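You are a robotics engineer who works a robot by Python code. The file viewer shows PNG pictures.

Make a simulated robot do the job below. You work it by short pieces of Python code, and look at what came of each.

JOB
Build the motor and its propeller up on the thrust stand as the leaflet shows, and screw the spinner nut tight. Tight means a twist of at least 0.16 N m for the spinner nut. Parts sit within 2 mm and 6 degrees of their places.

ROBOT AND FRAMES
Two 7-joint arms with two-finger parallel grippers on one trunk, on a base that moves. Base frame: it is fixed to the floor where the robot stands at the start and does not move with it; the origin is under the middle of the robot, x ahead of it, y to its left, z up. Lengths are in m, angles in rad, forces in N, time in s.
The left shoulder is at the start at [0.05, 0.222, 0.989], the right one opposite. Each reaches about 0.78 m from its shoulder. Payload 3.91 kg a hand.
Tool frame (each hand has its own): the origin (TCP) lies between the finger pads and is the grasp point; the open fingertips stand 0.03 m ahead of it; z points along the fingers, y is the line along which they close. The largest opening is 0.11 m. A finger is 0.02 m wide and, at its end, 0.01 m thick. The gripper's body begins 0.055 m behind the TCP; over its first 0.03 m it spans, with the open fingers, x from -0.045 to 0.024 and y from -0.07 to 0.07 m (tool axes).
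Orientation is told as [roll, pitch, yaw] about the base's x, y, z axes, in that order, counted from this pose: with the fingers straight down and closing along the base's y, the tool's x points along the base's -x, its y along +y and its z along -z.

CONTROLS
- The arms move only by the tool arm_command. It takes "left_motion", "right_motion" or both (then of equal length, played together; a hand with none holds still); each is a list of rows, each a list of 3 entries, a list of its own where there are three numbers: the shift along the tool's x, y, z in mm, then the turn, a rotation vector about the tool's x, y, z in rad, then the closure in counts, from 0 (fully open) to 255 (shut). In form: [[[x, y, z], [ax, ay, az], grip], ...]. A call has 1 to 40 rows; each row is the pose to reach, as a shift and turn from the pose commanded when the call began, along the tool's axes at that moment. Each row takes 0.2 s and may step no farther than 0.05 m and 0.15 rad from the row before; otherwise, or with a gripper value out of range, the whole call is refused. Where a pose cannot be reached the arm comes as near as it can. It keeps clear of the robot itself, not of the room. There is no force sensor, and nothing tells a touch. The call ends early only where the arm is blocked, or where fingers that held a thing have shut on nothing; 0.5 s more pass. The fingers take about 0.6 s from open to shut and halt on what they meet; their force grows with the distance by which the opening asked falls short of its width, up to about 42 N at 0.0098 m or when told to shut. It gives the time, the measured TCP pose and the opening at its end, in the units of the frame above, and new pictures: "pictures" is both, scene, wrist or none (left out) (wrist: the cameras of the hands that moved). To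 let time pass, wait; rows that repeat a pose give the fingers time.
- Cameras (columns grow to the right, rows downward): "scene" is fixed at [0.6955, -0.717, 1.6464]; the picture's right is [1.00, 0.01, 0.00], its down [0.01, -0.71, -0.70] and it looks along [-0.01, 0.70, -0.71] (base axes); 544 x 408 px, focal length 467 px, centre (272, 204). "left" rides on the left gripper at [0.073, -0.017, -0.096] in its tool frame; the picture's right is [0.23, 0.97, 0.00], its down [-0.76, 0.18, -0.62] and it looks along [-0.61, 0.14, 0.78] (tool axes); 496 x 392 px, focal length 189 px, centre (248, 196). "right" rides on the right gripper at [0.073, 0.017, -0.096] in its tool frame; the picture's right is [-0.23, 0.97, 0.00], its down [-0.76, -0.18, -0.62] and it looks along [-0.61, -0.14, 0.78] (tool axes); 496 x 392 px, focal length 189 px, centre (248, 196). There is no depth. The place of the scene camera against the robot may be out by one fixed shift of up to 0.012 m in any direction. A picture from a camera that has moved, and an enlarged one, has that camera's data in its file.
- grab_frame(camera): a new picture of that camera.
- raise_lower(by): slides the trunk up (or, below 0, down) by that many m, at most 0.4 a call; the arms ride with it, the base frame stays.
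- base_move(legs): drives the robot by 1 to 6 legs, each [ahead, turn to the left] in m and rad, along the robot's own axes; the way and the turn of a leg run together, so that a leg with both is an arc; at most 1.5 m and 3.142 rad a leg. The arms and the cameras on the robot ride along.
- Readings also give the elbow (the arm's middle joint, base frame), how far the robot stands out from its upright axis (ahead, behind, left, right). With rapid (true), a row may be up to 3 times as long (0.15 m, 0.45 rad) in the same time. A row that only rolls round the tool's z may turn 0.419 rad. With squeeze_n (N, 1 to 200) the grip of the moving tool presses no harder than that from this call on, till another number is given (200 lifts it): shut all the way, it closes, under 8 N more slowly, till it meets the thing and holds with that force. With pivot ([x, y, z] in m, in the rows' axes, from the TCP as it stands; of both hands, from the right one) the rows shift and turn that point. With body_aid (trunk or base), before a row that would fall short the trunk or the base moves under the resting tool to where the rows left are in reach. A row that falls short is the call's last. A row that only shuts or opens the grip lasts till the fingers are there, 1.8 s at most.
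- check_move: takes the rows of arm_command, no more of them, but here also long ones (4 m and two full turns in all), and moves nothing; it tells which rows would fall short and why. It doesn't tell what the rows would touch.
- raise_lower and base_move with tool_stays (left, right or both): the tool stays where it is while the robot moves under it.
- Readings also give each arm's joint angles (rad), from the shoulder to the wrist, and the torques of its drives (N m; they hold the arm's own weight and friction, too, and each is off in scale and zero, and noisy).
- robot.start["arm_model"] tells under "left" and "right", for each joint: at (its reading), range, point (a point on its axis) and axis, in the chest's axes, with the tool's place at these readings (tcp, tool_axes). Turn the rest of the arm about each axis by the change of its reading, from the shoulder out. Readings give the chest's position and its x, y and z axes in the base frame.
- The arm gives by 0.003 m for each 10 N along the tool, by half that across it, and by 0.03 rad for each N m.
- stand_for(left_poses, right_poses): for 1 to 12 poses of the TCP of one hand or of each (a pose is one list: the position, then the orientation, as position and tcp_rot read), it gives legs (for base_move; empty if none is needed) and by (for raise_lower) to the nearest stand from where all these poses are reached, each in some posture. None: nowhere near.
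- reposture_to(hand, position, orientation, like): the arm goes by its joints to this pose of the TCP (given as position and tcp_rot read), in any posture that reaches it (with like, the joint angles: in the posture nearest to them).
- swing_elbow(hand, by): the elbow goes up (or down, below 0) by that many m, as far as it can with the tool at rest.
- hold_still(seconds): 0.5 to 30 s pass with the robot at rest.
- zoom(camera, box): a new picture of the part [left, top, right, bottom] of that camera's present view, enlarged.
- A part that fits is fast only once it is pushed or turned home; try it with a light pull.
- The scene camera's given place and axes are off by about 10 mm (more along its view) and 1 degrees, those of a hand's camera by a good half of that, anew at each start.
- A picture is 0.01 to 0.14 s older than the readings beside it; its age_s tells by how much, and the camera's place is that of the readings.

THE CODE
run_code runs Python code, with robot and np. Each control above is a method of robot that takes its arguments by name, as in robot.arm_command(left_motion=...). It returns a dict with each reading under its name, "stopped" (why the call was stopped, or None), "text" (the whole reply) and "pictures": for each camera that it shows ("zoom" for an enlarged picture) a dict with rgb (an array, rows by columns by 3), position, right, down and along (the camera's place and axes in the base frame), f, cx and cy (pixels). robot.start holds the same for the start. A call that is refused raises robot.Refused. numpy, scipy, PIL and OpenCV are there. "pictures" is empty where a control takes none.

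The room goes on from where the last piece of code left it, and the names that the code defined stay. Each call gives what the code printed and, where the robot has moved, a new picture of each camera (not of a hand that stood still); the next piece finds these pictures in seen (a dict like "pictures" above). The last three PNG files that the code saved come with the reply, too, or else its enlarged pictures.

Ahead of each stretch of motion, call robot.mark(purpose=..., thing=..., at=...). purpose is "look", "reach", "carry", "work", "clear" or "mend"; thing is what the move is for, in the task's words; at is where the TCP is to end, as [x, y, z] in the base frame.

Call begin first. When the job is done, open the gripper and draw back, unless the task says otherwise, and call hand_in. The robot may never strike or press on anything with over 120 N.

Request:
begin()

```text
The code runs in /workdir/runs/start0.
clock: 0.0
left_position: [0.4026, 0.0399, 1.166]
left_tcp_rot: [0.0, -0.002, 0.0]
left_finger_gap: 0.11
left_joint angles: [2.473, 0.11, -1.772, 0.944, 2.379, -2.011, 0.93]
left_joint torques: [10.65, 2.56, 1.66, -3.38, 0.07, 0.02, 0.04]
left_elbow: [0.2401, 0.2358, 1.2213]
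right_position: [0.3942, -0.2482, 1.1858]
right_tcp_rot: [-0.001, 0.0, 0.0]
right_finger_gap: 0.11
right_joint angles: [2.782, 0.464, -2.335, 1.11, -0.646, 2.011, -2.71]
right_joint torques: [8.92, -2.92, 1.68, -3.18, 0.09, -0.06, 0.08]
right_elbow: [0.1585, -0.3445, 1.2406]
trunk travel left (down, up): [-0.231, 0.251]
robot x, y, heading: [0.0009, 0.0013, 0.0]
stands out: [0.449, 0.293, 0.305, 0.416]
chest position: [0.0003, 0.0001, 0.9889]
chest axes: [[1.0, 0.0, 0.0], [0.0, 1.0, 0.0], [0.0, 0.0, 1.0]]
at 0 s; pictures: scene, right, left
```

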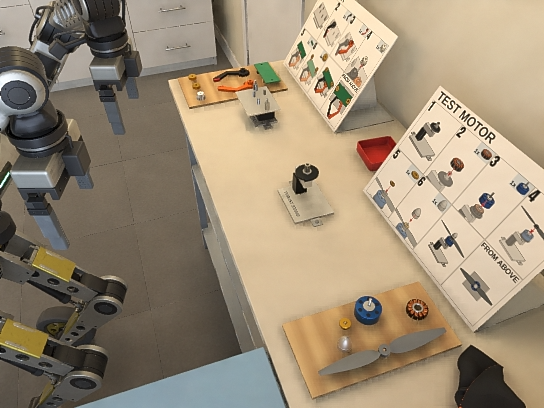

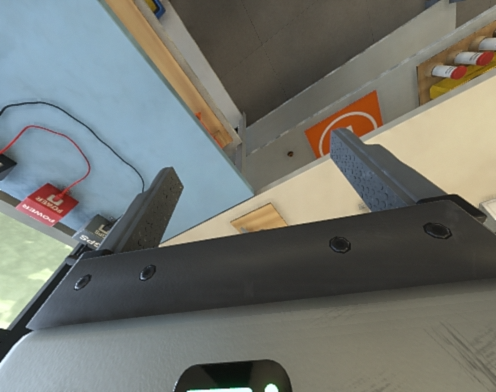

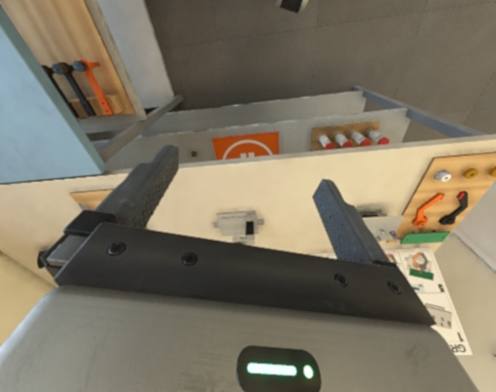

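```python
from PIL import Image
def sv(p,name,scale=1):
    im=Image.fromarray(np.asarray(p['rgb']).astype(np.uint8))
    if scale!=1: im=im.resize((int(im.width*scale),int(im.height*scale)),Image.LANCZOS)
    im.save(name)
z=robot.zoom(camera='scene',box=[360,80,544,335]); print(z['pictures']['zoom']['rgb'].shape); sv(z['pictures']['zoom'],'a.png',2)
z=robot.zoom(camera='scene',box=[275,265,470,408]); sv(z['pictures']['zoom'],'b.png',2)
z=robot.zoom(camera='scene',box=[260,150,360,235]); sv(z['pictures']['zoom'],'c.png',2)
print(z['text'])
print({k:v for k,v in z['pictures']['zoom'].items() if k!='rgb'})
print(robot.start['arm_model'])
print(robot.start.keys())
```

```text
(408, 544, 3)
4.80 times; it has an f, cx and cy of its own
{'position': array([ 0.6955, -0.717 ,  1.6464]), 'right': array([1.    , 0.0076, 0.    ]), 'down': array([ 0.0054, -0.7126, -0.7015]), 'along': array([-0.0053,  0.7015, -0.7127]), 'f': 2243.7, 'cx': 89.6, 'cy': 259.2, 'age_s': 0.031}
{'left': {'at': [2.47261, 0.10996, -1.77064, 0.94457, 2.37819, -2.0101, 0.92956], 'range': [[-1.15192, 2.96706], [-0.40143, 2.56563], [-2.56563, 2.56563], [0.03491, 2.51327], [-2.86234, 2.86234], [-2.00713, 2.00713], [-3.00197, 3.00197]], 'point': [[0.05, 0.1578, 0.0], [0.05, 0.2222, 0.0], [0.105, 0.232, 0.0696], [0.2379, 0.2354, 0.2313], [0.2952, 0.1818, 0.2836], [0.4012, 0.0398, 0.3669], [0.4013, 0.0398, 0.3119]], 'axis': [[0.0, -1.0, 0.0], [-0.7844, 0.0, 0.6202], [-0.6165, -0.1097, -0.7797], [0.7553, 0.1973, -0.6249], [-0.5415, 0.7251, -0.4255], [-0.8009, -0.5988, -0.0011], [-0.001, -0.0005, 1.0]], 'slides': [False, False, False, False, False, False, False], 'tcp': [0.4014, 0.0398, 0.1769], 'tool_axes': [[-1.0, -0.0008, -0.001], [-0.0008, 1.0, 0.0005], [0.001, 0.0005, -1.0]]}, 'right': {'at': [2.78258, 0.46496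, -2.3356, 1.11038, -0.64507, 2.00992, -2.71015], 'range': [[-1.15192, 2.96706], [-0.40143, 2.56563], [-2.56563, 2.56563], [0.03491, 2.51327], [-2.86234, 2.86234], [-2.00713, 2.00713], [-3.00197, 3.00197]], 'point': [[0.05, -0.1578, 0.0], [0.05, -0.2222, 0.0], [0.078, -0.2623, 0.0747], [0.1587, -0.3428, 0.2502], [0.2333, -0.3217, 0.3039], [0.3943, -0.2476, 0.3872], [0.3943, -0.2476, 0.3322]], 'axis': [[0.0, -1.0, 0.0], [0.9362, 0.0, -0.3513], [0.314, -0.4484, 0.8368], [-0.5664, 0.6189, 0.5442], [0.8222, 0.3784, 0.4253], [-0.4181, 0.9084, 0.0001], [0.0001, 0.0002, -1.0]], 'slides': [False, False, False, False, False, False, False], 'tcp': [0.3943, -0.2476, 0.1972], 'tool_axes': [[-1.0, 0.0, -0.0001], [0.0, 1.0, 0.0002], [0.0001, 0.0002, -1.0]]}}
dict_keys(['stopped', 'text', 'clock', 'left_position', 'left_tcp_rot', 'left_finger_gap', 'left_joint angles', 'left_joint torques', 'left_elbow', 'right_position', 'right_tcp_rot', 'right_finger_gap', 'right_joint angles', 'right_joint torques', 'right_elbow', 'trunk travel left (down, up)', 'robot x, y, heading', 'stands out', 'chest position', 'chest axes', 'pictures', 'arm_model'])
at 0 s; pictures: a.png, b.png, c.png
```

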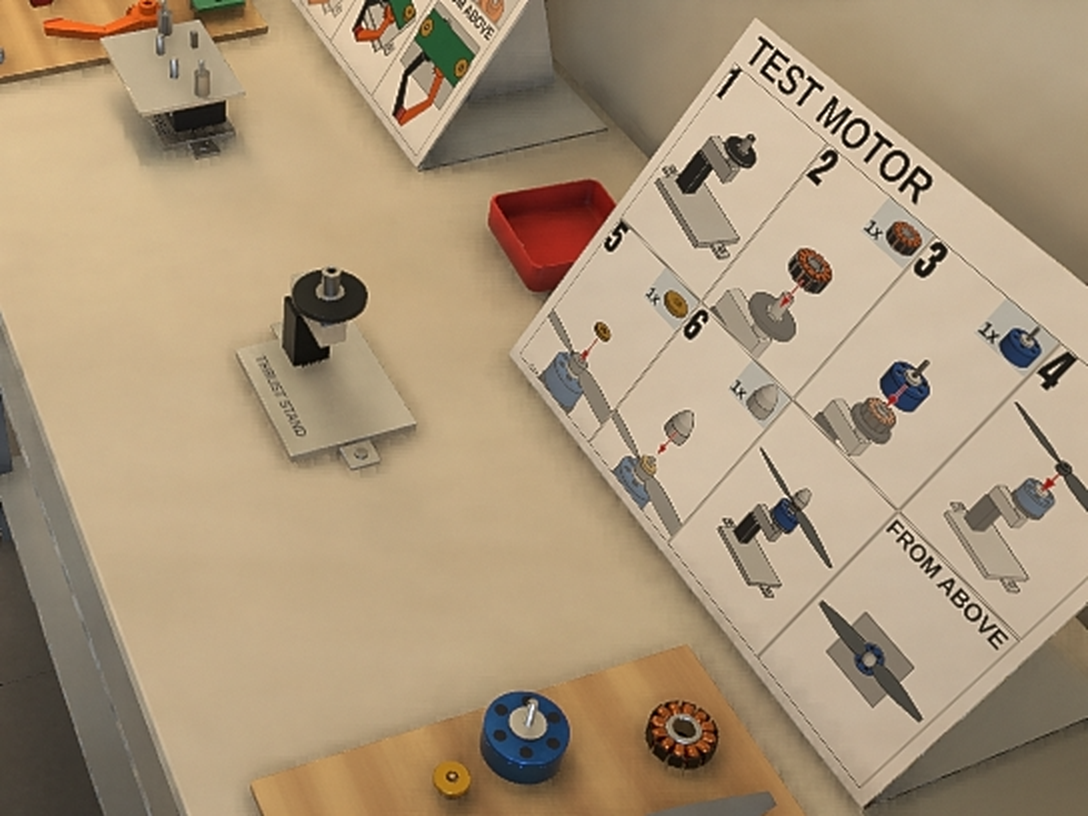

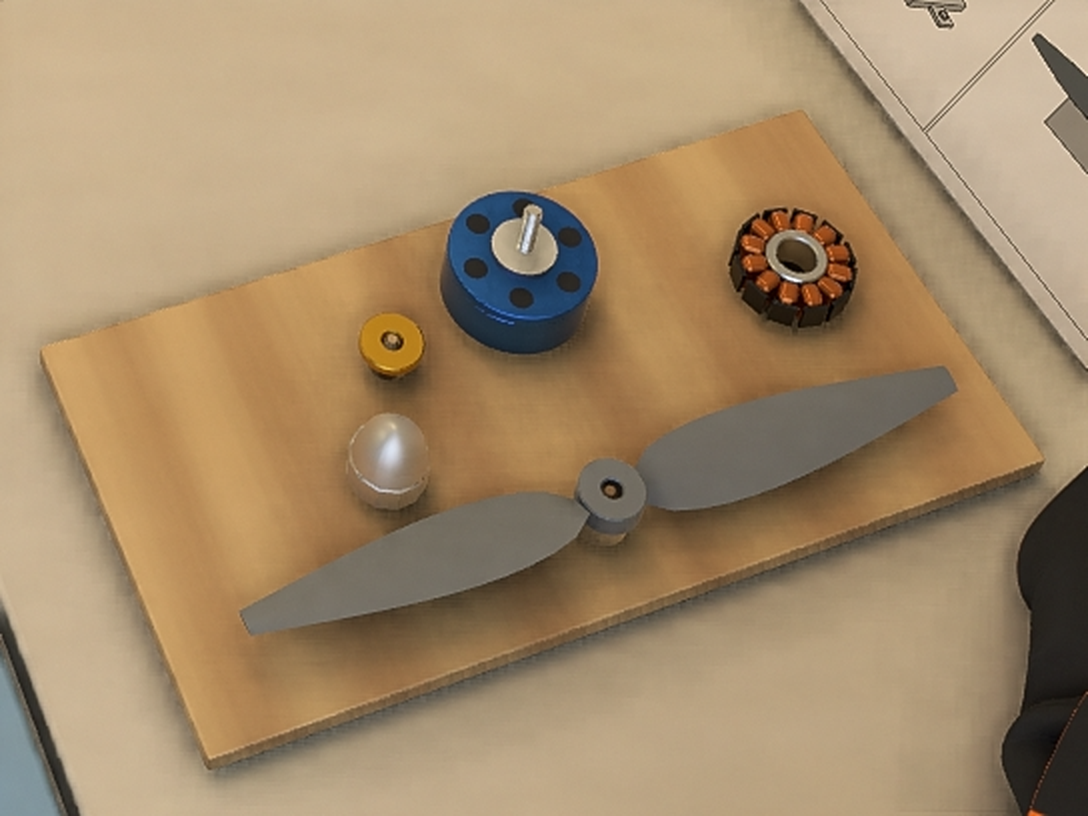

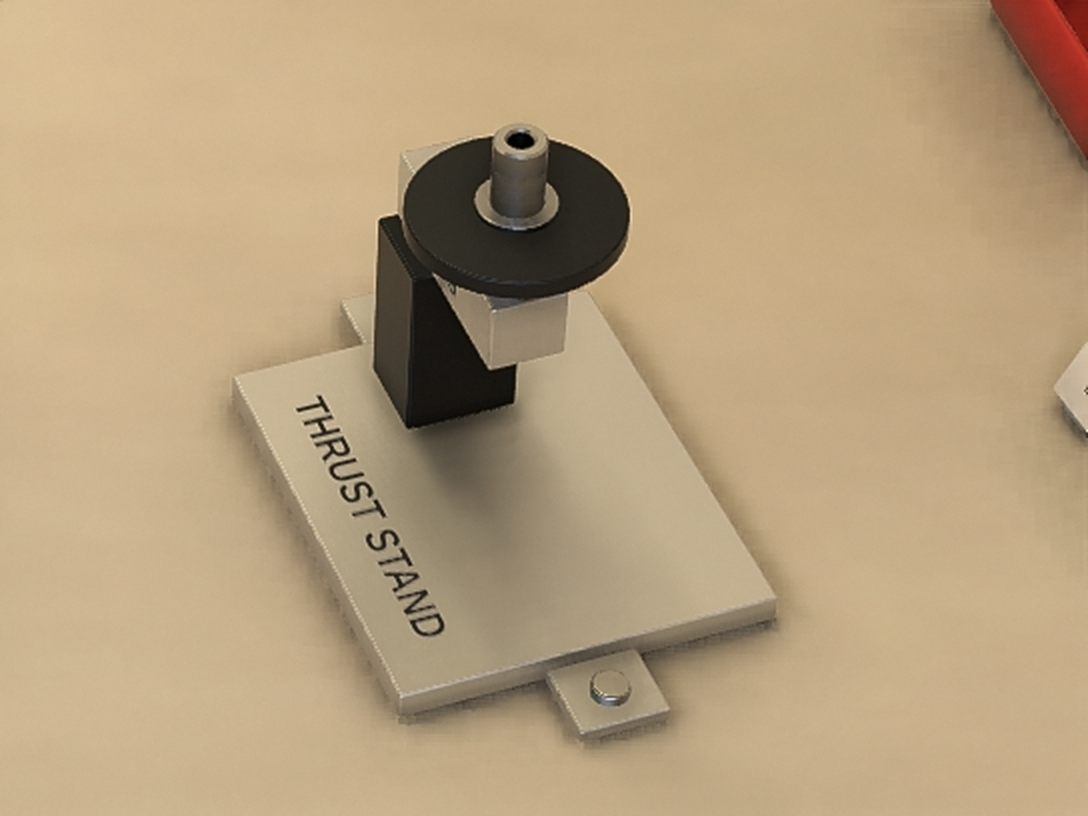

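```python
import cv2
S0=robot.start['pictures']['scene']
def mosaic(cam,box,k=6):
    # mosaic at k times
    base=robot.grab_frame(camera=cam)['pictures'][cam]
    H,W=base['rgb'].shape[:2]
    l,t,r,b=box
    out=np.zeros((int((b-t)*k),int((r-l)*k),3),np.uint8)
    w,h=W/k,H/k
    xs=np.arange(l,r,w*0.9); ys=np.arange(t,b,h*0.9)
    for x in xs:
        for y in ys:
            x0=min(x,W-w); y0=min(y,H-h)
            p=robot.zoom(camera=cam,box=[float(x0),float(y0),float(x0+w),float(y0+h)])['pictures']['zoom']
            s=p['f']/base['f']
            # zoom px u -> base px: (u-cx)/s+cx0
            A=np.array([[k/s,0,(-p['cx']/s+base['cx']-l)*k+0.5*k/s-0.5],[0,k/s,(-p['cy']/s+base['cy']-t)*k+0.5*k/s-0.5]])
            m=cv2.warpAffine(np.ones(p['rgb'].shape[:2],np.uint8),A,(out.shape[1],out.shape[0]),flags=cv2.INTER_NEAREST)
            im=cv2.warpAffine(np.ascontiguousarray(p['rgb']),A,(out.shape[1],out.shape[0]),flags=cv2.INTER_LINEAR,borderMode=cv2.BORDER_REPLICATE)
            out[m>0]=im[m>0]
    d=dict(base); d['rgb']=out; d['f']=base['f']*k; d['cx']=(base['cx']-l)*k; d['cy']=(base['cy']-t)*k
    return d
M=mosaic('scene',[355,80,544,340])
print(M['rgb'].shape)
src=(np.array([[440.5,85.5],[363,190],[473,332]],float)-[355,80])*6
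sv(M,'a.png')
```

```text
(1560, 1134, 3)
at 0 s; pictures: a.png
```

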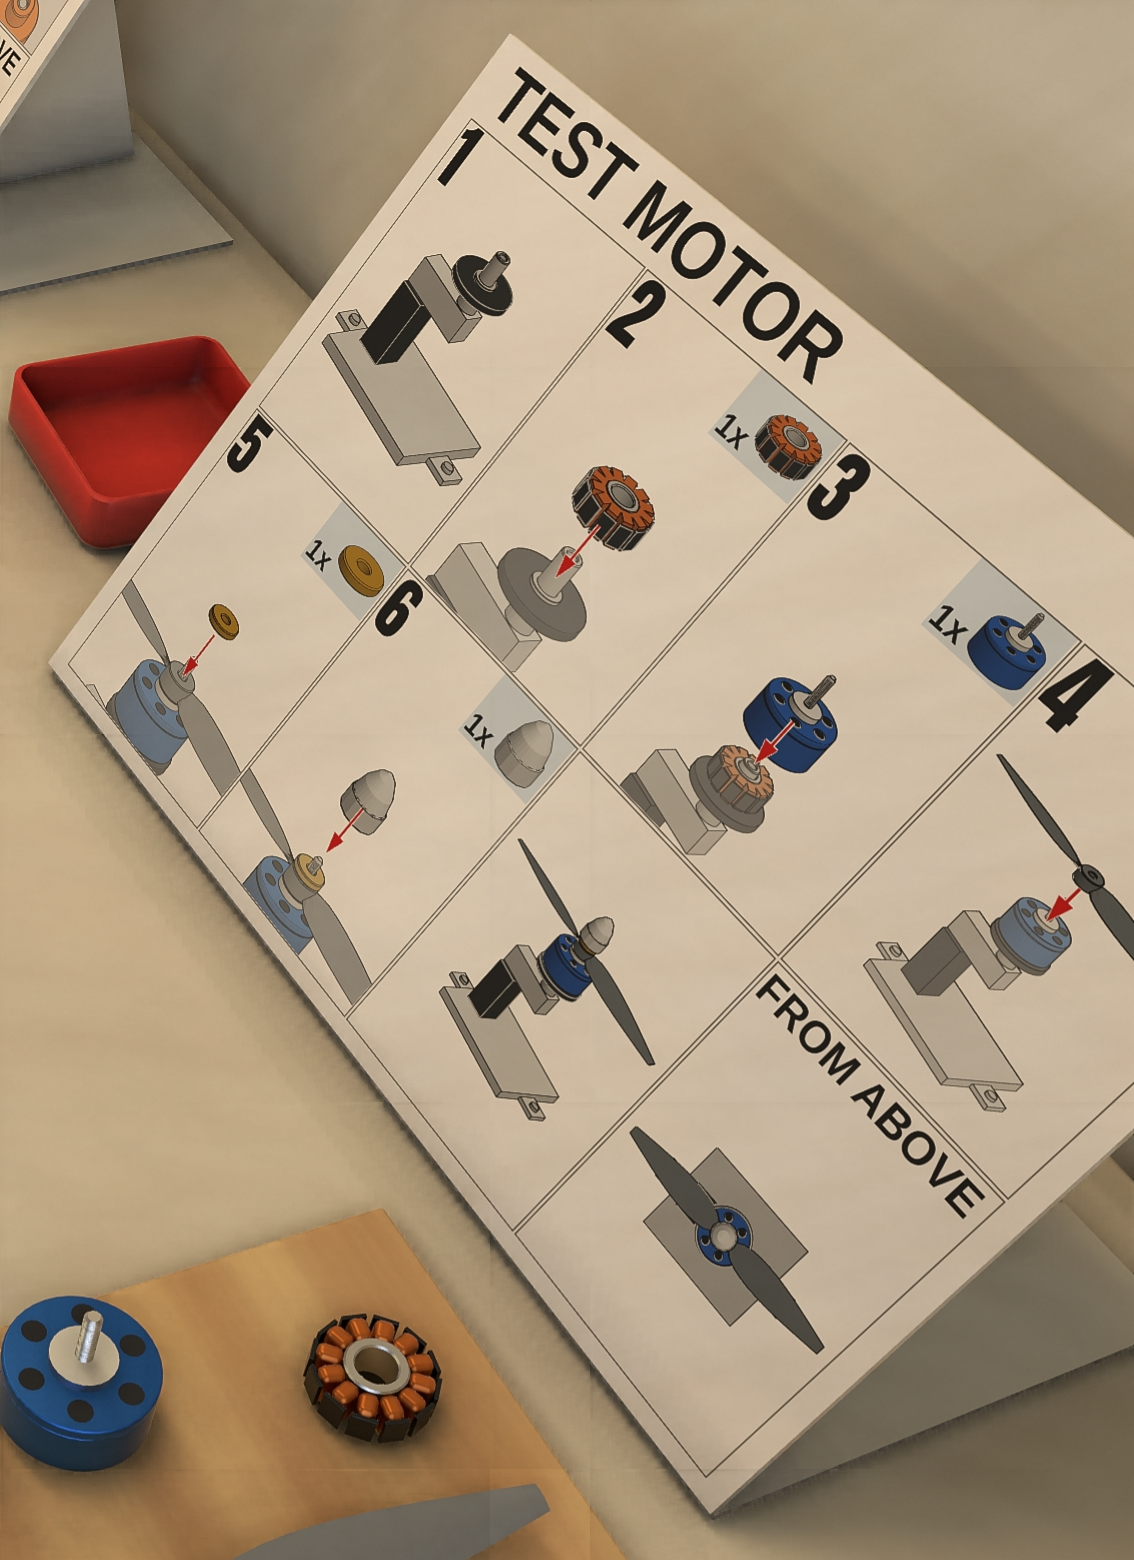

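```python
src=np.array([[471,119],[1085,641],[69,665],[706,1476],[779,960],[410,566],[1006,1201]],float)
dst=np.array([[0,0],[3,0],[0,2],[4,2],[3,1],[1,1],[4,1]],float)*[400,500]+[30,130]
Hh,_=cv2.findHomography(src,dst)
Image.fromarray(cv2.warpPerspective(M['rgb'],Hh,(1660,1160),flags=cv2.INTER_CUBIC)).save('a.png')
MP=mosaic('scene',[275,270,470,408]); sv(MP,'b.png',1.3)
MS=mosaic('scene',[265,150,345,235]); sv(MS,'c.png',2)
```

```text
at 0 s; pictures: a.png, b.png, c.png
```

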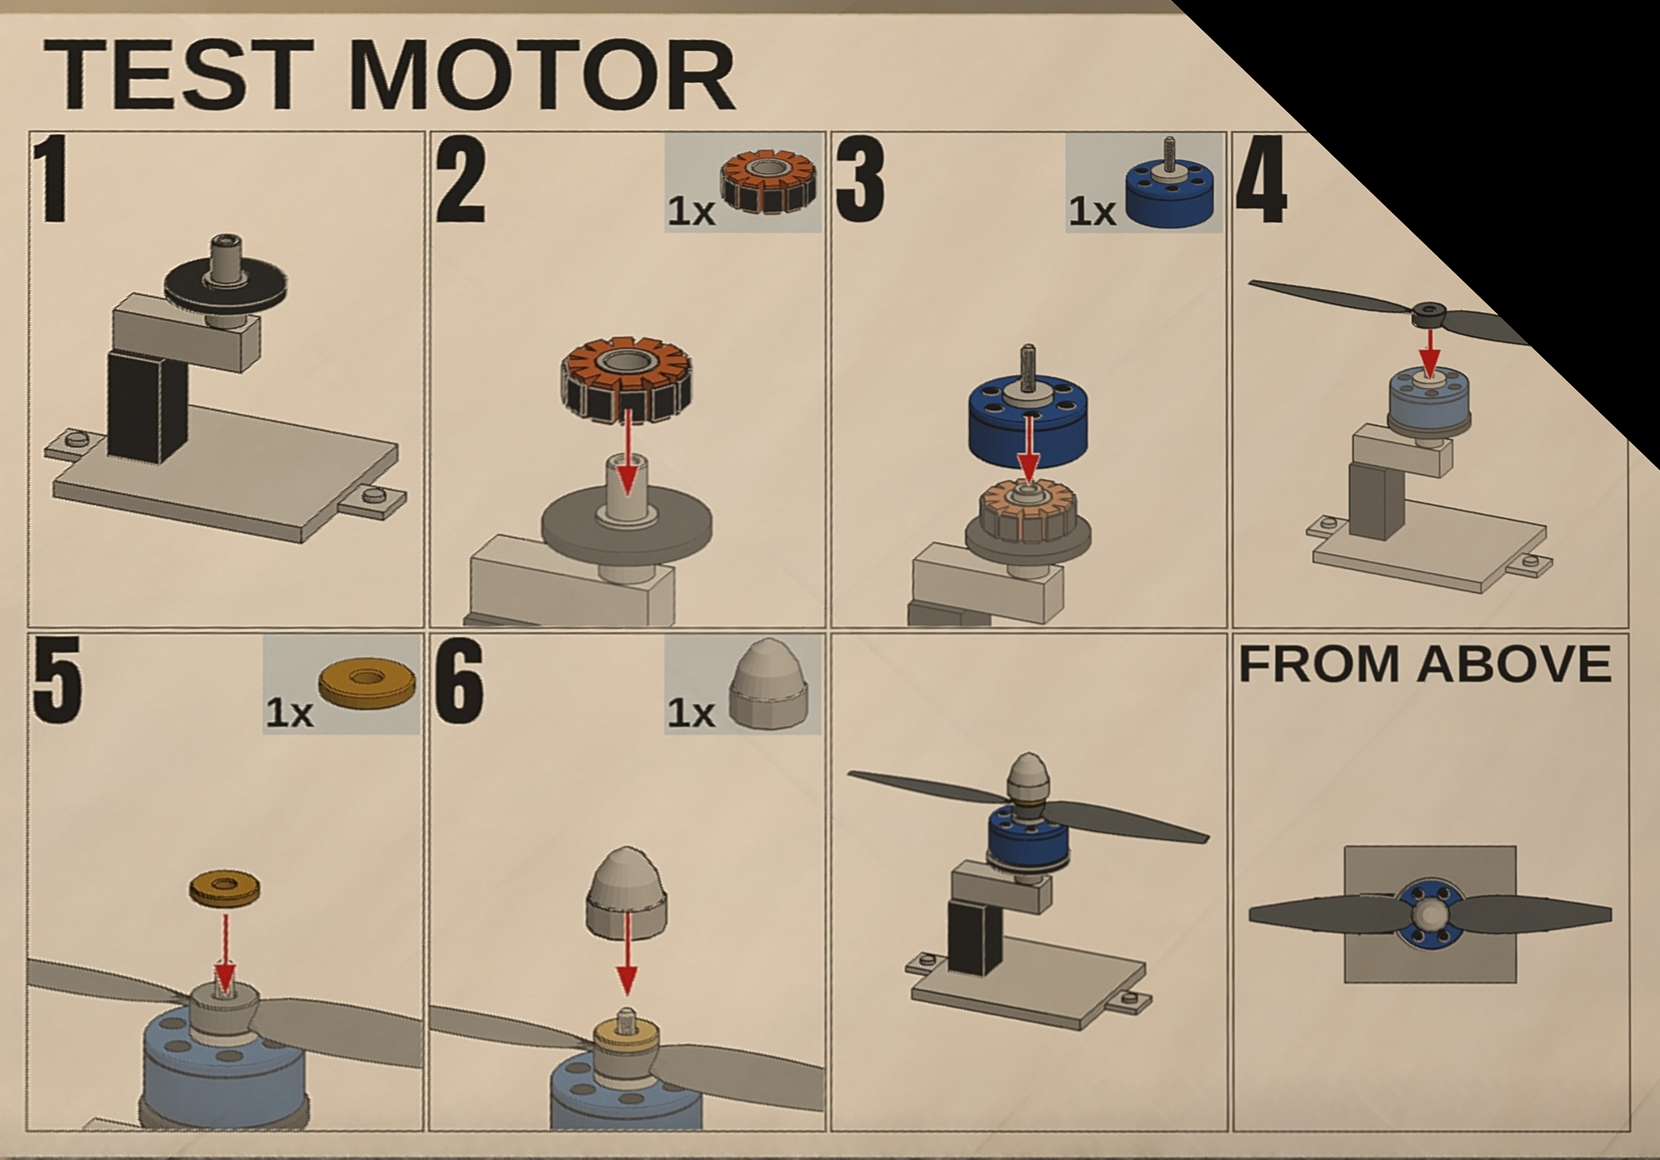

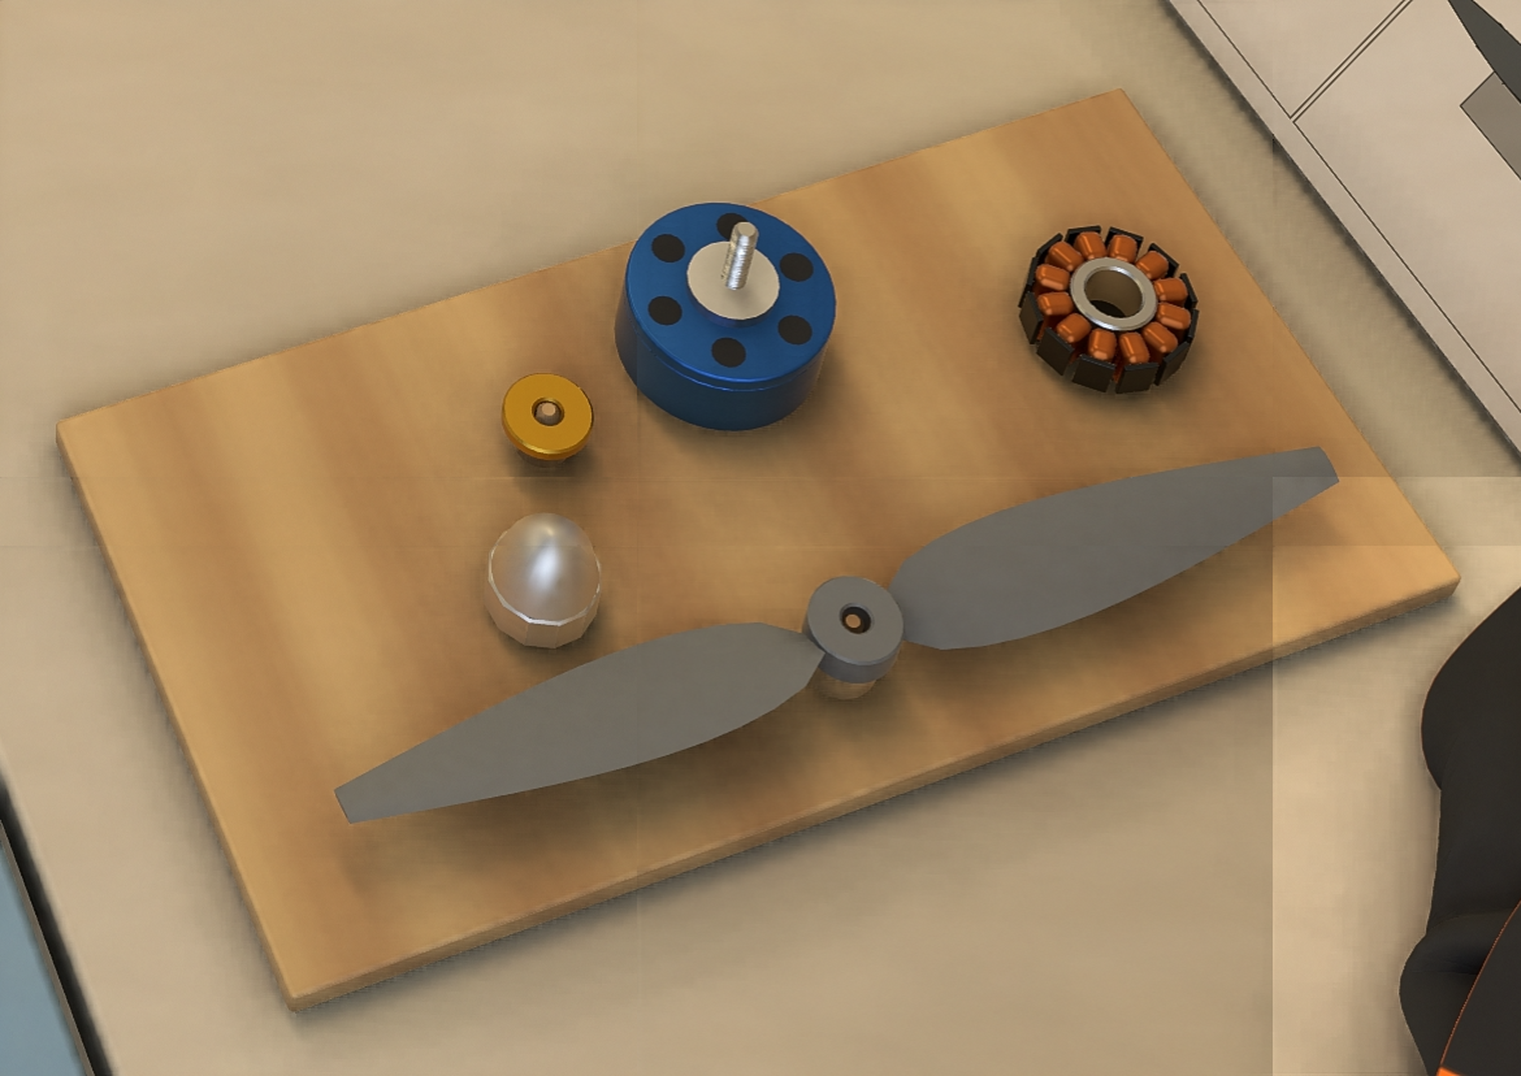

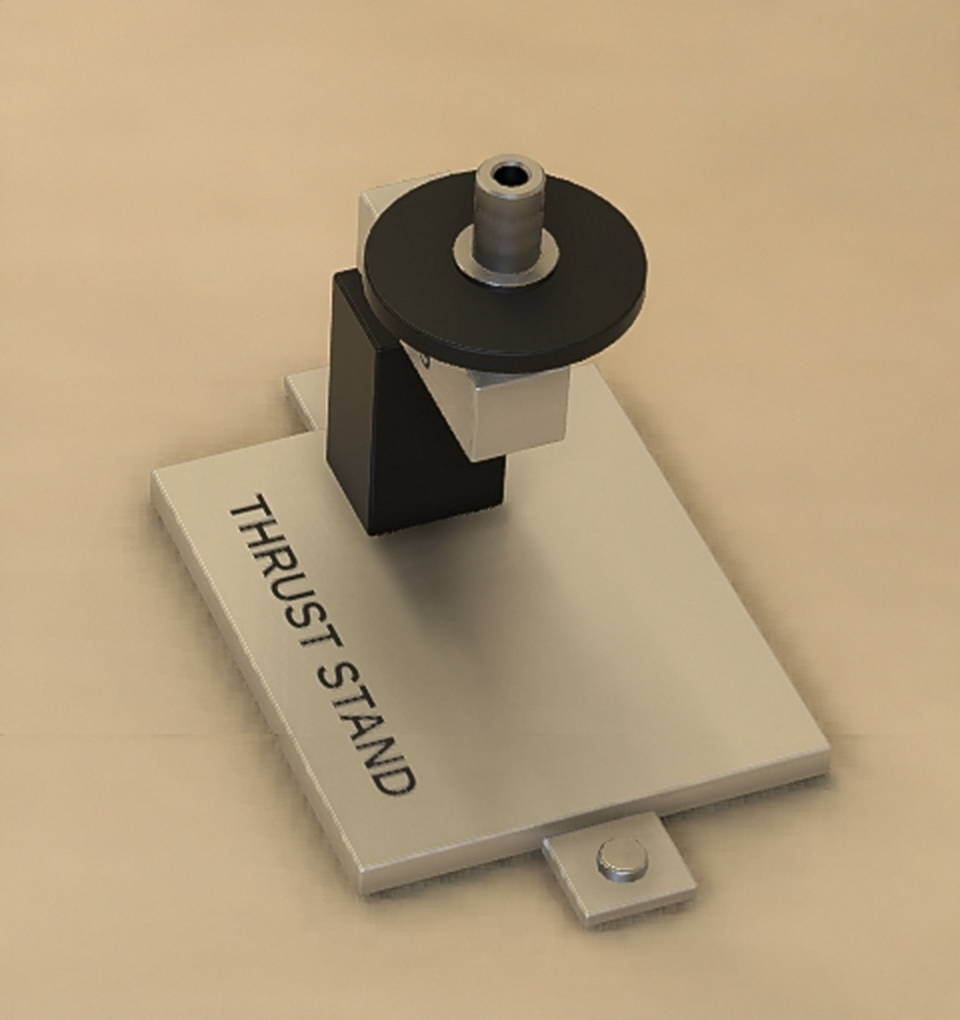

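```python
ML=mosaic('left',[195,195,285,260]); sv(ML,'a.png',2)
MR=mosaic('right',[200,170,320,250]); sv(MR,'b.png',2)
ML2=mosaic('left',[0,130,496,280],k=4); sv(ML2,'c.png',1)
for c in ['left','right','scene']:
    print(c,{k:v for k,v in robot.start['pictures'][c].items() if k!='rgb'})
```

```text
left {'position': array([0.3292, 0.0227, 1.2628]), 'right': array([-2.283e-01,  9.736e-01,  2.000e-04]), 'down': array([0.7595, 0.178 , 0.6257]), 'along': array([ 0.6091,  0.143 , -0.7801]), 'f': 188.9, 'cx': 248.0, 'cy': 196.0, 'age_s': 0.03}
right {'position': array([ 0.3214, -0.2307,  1.2816]), 'right': array([0.2285, 0.9735, 0.0013]), 'down': array([ 0.7619, -0.1796,  0.6224]), 'along': array([ 0.6062, -0.1413, -0.7827]), 'f': 188.9, 'cx': 248.0, 'cy': 196.0, 'age_s': 0.021}
scene {'position': array([ 0.6955, -0.717 ,  1.6464]), 'right': array([1.    , 0.0076, 0.    ]), 'down': array([ 0.0054, -0.7126, -0.7015]), 'along': array([-0.0053,  0.7015, -0.7127]), 'f': 467.4, 'cx': 272.0, 'cy': 204.0, 'age_s': 0.031}
at 0 s; pictures: a.png, b.png, c.png
```

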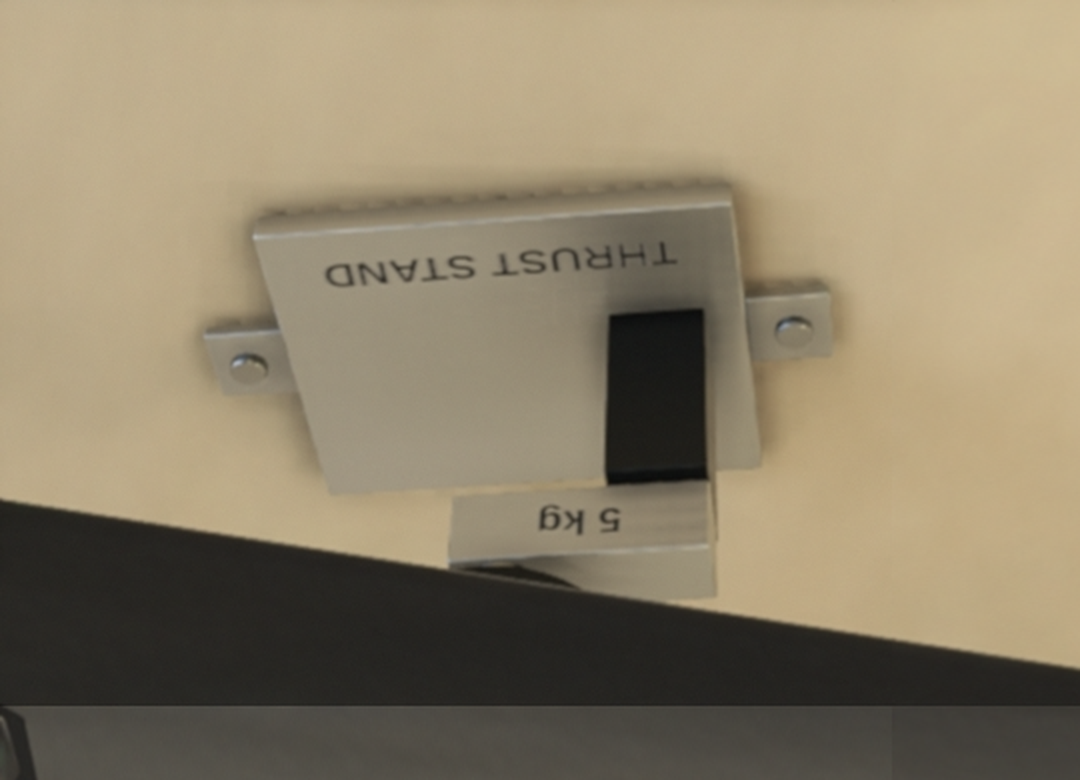

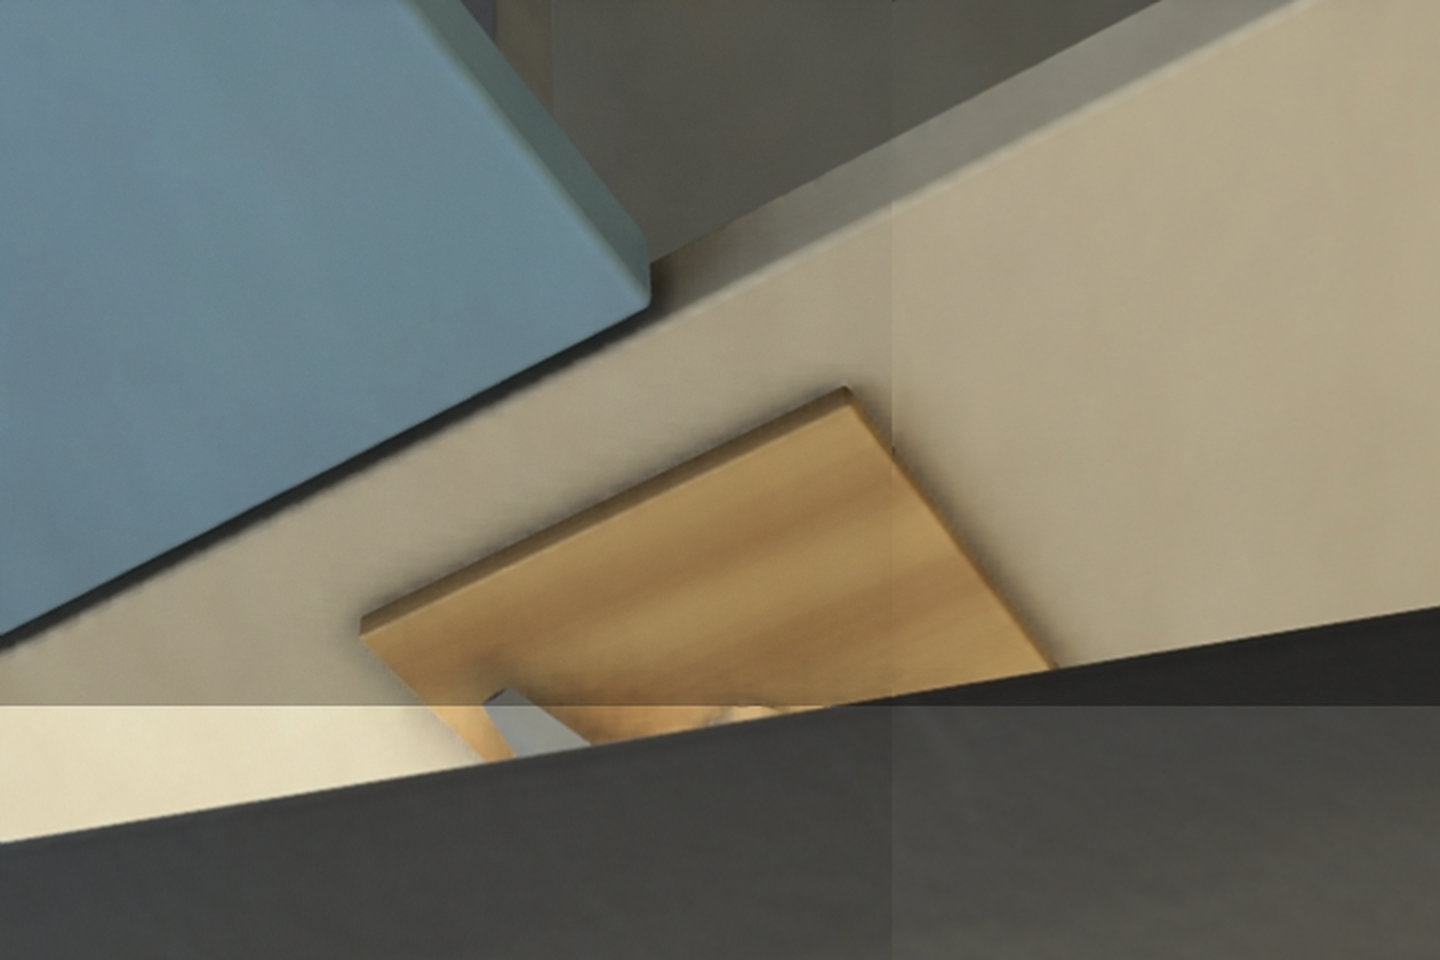

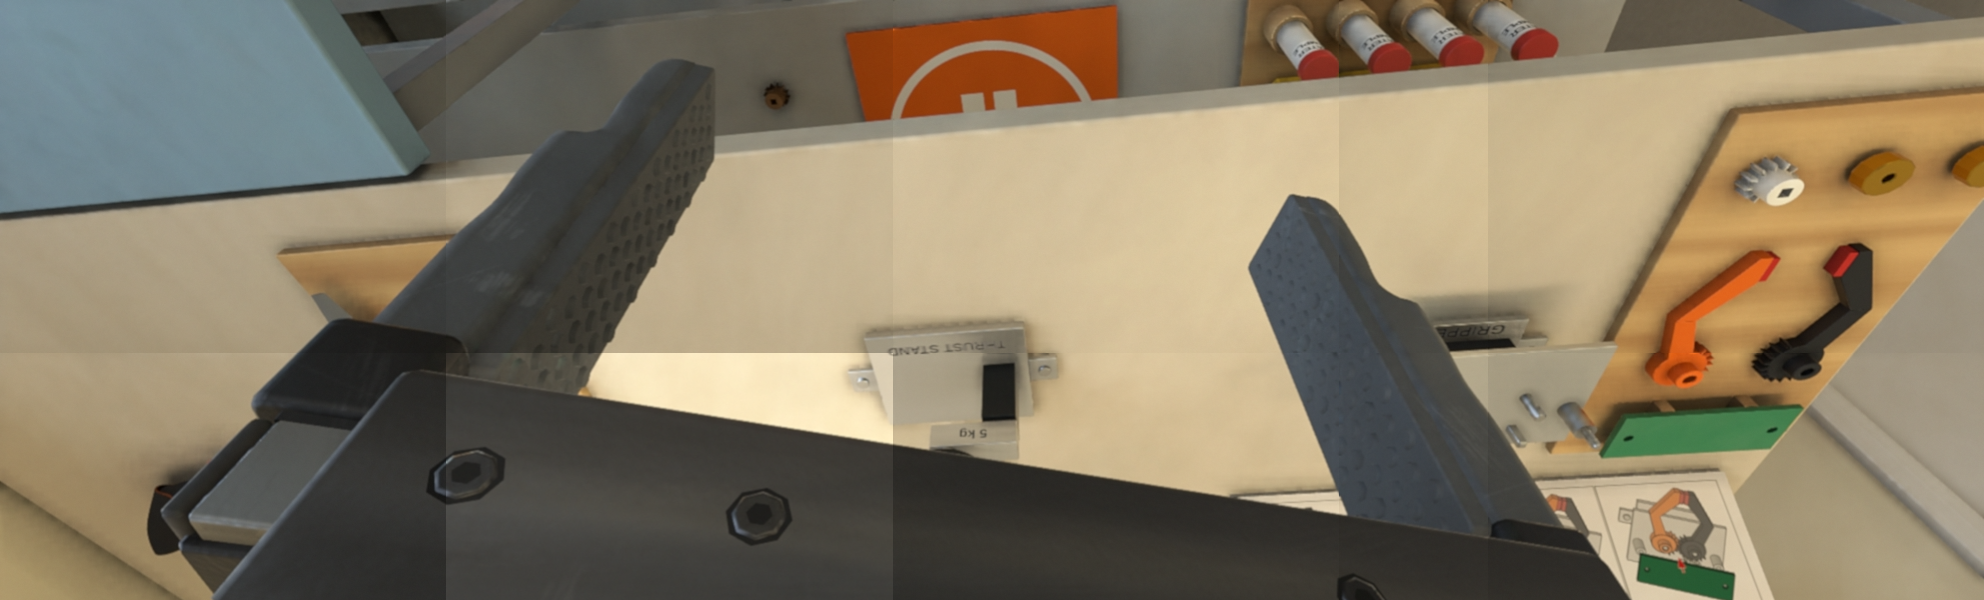

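```python
from scipy.spatial.transform import Rotation as Rot
from scipy.optimize import least_squares
np.set_printoptions(precision=4,suppress=True,linewidth=150)
def ray(p,u,v,s=1):
    u=u/s; v=v/s
    d=p['along']+p['right']*(u-p['cx'])/p['f']+p['down']*(v-p['cy'])/p['f']
    return np.array(p['position']),d/np.linalg.norm(d)
def tri(*rs):
    A=np.zeros((3,3));b=np.zeros(3)
    for o,d in rs:
        P=np.eye(3)-np.outer(d,d);A+=P;b+=P@o
    x=np.linalg.solve(A,b)
    return x,[round(1000*np.linalg.norm(np.cross(x-o,d)),1) for o,d in rs]
def onz(r,z):
    o,d=r; return o+d*(z-o[2])/d[2]
def proj(p,X):
    d=np.asarray(X)-p['position']; z=d@p['along']
    return np.stack([p['cx']+p['f']*(d@p['right'])/z,p['cy']+p['f']*(d@p['down'])/z],-1)
for n,a,b in [('plate near right',(361,869),(254,237)),('plate near left',(152,474),(732,205)),('plate far right',(830,748),(331,493)),('bolt',(623,855),(248,372)),('cell top near left',(361,194),(713,544)),('cell top near right',(476,390),(449,562))]:
    print(n,tri(ray(MS,*a,2),ray(ML,*b,2)))
print('board NL',tri(ray(MP,57,424,1.3),ray(MR,849,401,2)))
print('board NR',tri(ray(MP,293,999,1.3),ray(MR,361,636,2),ray(ML2,278,255)))
print('tip',tri(ray(MP,335,791,1.3),ray(MR,509,690,2)))
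print('tip',tri(ray(MP,352,823,1.3),ray(MR,483,705,2),ray(ML2,311,297)))
```

```text
plate near right (array([0.7461, 0.0182, 0.8438]), [np.float64(4.3), np.float64(4.3)])
plate near left (array([0.7065, 0.1332, 0.8423]), [np.float64(6.4), np.float64(6.4)])
plate far right (array([0.8398, 0.0516, 0.8448]), [np.float64(5.1), np.float64(5.1)])
bolt (array([0.7971, 0.0229, 0.8436]), [np.float64(4.5), np.float64(4.5)])
cell top near left (array([0.7469, 0.1365, 0.917 ]), [np.float64(6.3), np.float64(6.3)])
cell top near right (array([0.7672, 0.0768, 0.9182]), [np.float64(5.6), np.float64(5.6)])
board NL (array([ 0.7115, -0.2483,  0.8369]), [np.float64(0.9), np.float64(0.9)])
board NR (array([ 0.7622, -0.393 ,  0.843 ]), [np.float64(1.1), np.float64(2.6), np.float64(1.7)])
tip (array([ 0.7722, -0.3539,  0.8613]), [np.float64(1.1), np.float64(1.1)])
tip (array([ 0.7758, -0.3618,  0.8637]), [np.float64(0.4), np.float64(2.2), np.float64(2.0)])
at 0 s; pictures: none, as the robot has not moved
```

```python
def dia(p,a,b,z,s):
    A=onz(ray(p,*a,s),z);B=onz(ray(p,*b,s),z);return (A+B)/2,np.linalg.norm(A-B)
zb=0.842
print('stator',dia(MP,(1027,293),(1199,293),zb+.014,1.3), dia(MP,(1085,293),(1143,293),zb+.014,1.3))
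print('bell',dia(MP,(626,290),(836,295),zb+.028,1.3),dia(MP,(687,278),(780,281),zb+.031,1.3),dia(MP,(732,232),(758,232),zb+.05,1.3))
print('washer',dia(MP,(502,412),(593,414),zb+.012,1.3),dia(MP,(532,412),(564,412),zb+.012,1.3))
print('nut',dia(MP,(487,578),(601,578),zb+.012,1.3))
print('hub',dia(MP,(807,619),(903,621),zb+.025,1.3),dia(MP,(839,619),(872,621),zb+.025,1.3))
print('prop',onz(ray(MP,343,807,1.3),.863),onz(ray(MP,1330,464,1.3),.863))
print('board',[onz(ray(MP,*a,1.3),zb) for a in [(57,424),(293,999),(1460,578),(1121,89)]])
print('disc',dia(MS,(365,262),(647,262),.93,2),'tube',dia(MS,(476,177),(546,177),.952,2),dia(MS,(495,177),(527,177),.952,2))
print('bench edge',[onz(ray(S0,*a),.835) for a in [(168,80),(265,345),(288,407)]])
print('blue table',[onz(ray(S0,*a),.835) for a in [(263,348),(78,407)]])
print('leaflet',[onz(ray(S0,*a),.835) for a in [(363,191),(473,332)]])
R0=robot.start['pictures']['right'];L0=robot.start['pictures']['left']
print('blue',tri(ray(MR,650,303,2),ray(ML2,410,177),ray(S0,263,348)), onz(ray(R0,100,0),.835))
sv(mosaic('scene',[0,0,544,408],k=3),'a.png')
sv(mosaic('left',[0,0,496,392],k=2),'b.png')
sv(mosaic('right',[0,0,496,392],k=2),'c.png')
```

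```text
stator (array([ 0.9756, -0.2199,  0.856 ]), np.float64(0.04295536881417256)) (array([ 0.9758, -0.2199,  0.856 ]), np.float64(0.014484949948965013))
bell (array([ 0.8769, -0.2293,  0.87  ]), np.float64(0.051336556426218455)) (array([ 0.8773, -0.2275,  0.873 ]), np.float64(0.02268668730414198)) (array([ 0.8775, -0.2262,  0.892 ]), np.float64(0.0062824488093288985))
washer (array([ 0.8312, -0.2535,  0.854 ]), np.float64(0.022140228051514818)) (array([ 0.8314, -0.2532,  0.854 ]), np.float64(0.007806028869585848))
nut (array([ 0.826 , -0.2971,  0.854 ]), np.float64(0.02684659443026207))
hub (array([ 0.8942, -0.3139,  0.867 ]), np.float64(0.021965899927380246)) (array([ 0.8943, -0.3139,  0.867 ]), np.float64(0.007510319160977234))
prop [ 0.7742 -0.3574  0.863 ] [ 1.0149 -0.271   0.863 ]
board [array([ 0.7118, -0.2504,  0.842 ]), array([ 0.7626, -0.3915,  0.842 ]), array([ 1.0469, -0.2891,  0.842 ]), array([ 0.9959, -0.1484,  0.842 ])]
disc (array([0.7705, 0.0929, 0.93  ]), np.float64(0.0542129401156177)) tube (array([0.7702, 0.0922, 0.952 ]), np.float64(0.013255958323314748)) (array([0.7702, 0.0922, 0.952 ]), np.float64(0.0060598666620868035))
bench edge [array([0.3423, 0.6526, 0.835 ]), array([ 0.6791, -0.29  ,  0.835 ]), array([ 0.7204, -0.4042,  0.835 ])]
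blue table [array([ 0.6755, -0.2961,  0.835 ]), array([ 0.3621, -0.4069,  0.835 ])]
leaflet [array([0.917 , 0.1291, 0.835 ]), array([ 1.0777, -0.26  ,  0.835 ])]
blue (array([ 0.6762, -0.2935,  0.8315]), [np.float64(3.8), np.float64(4.6), np.float64(1.1)]) [ 0.2079 -0.4549  0.835 ]
at 0 s; pictures: a.png, b.png, c.png
```

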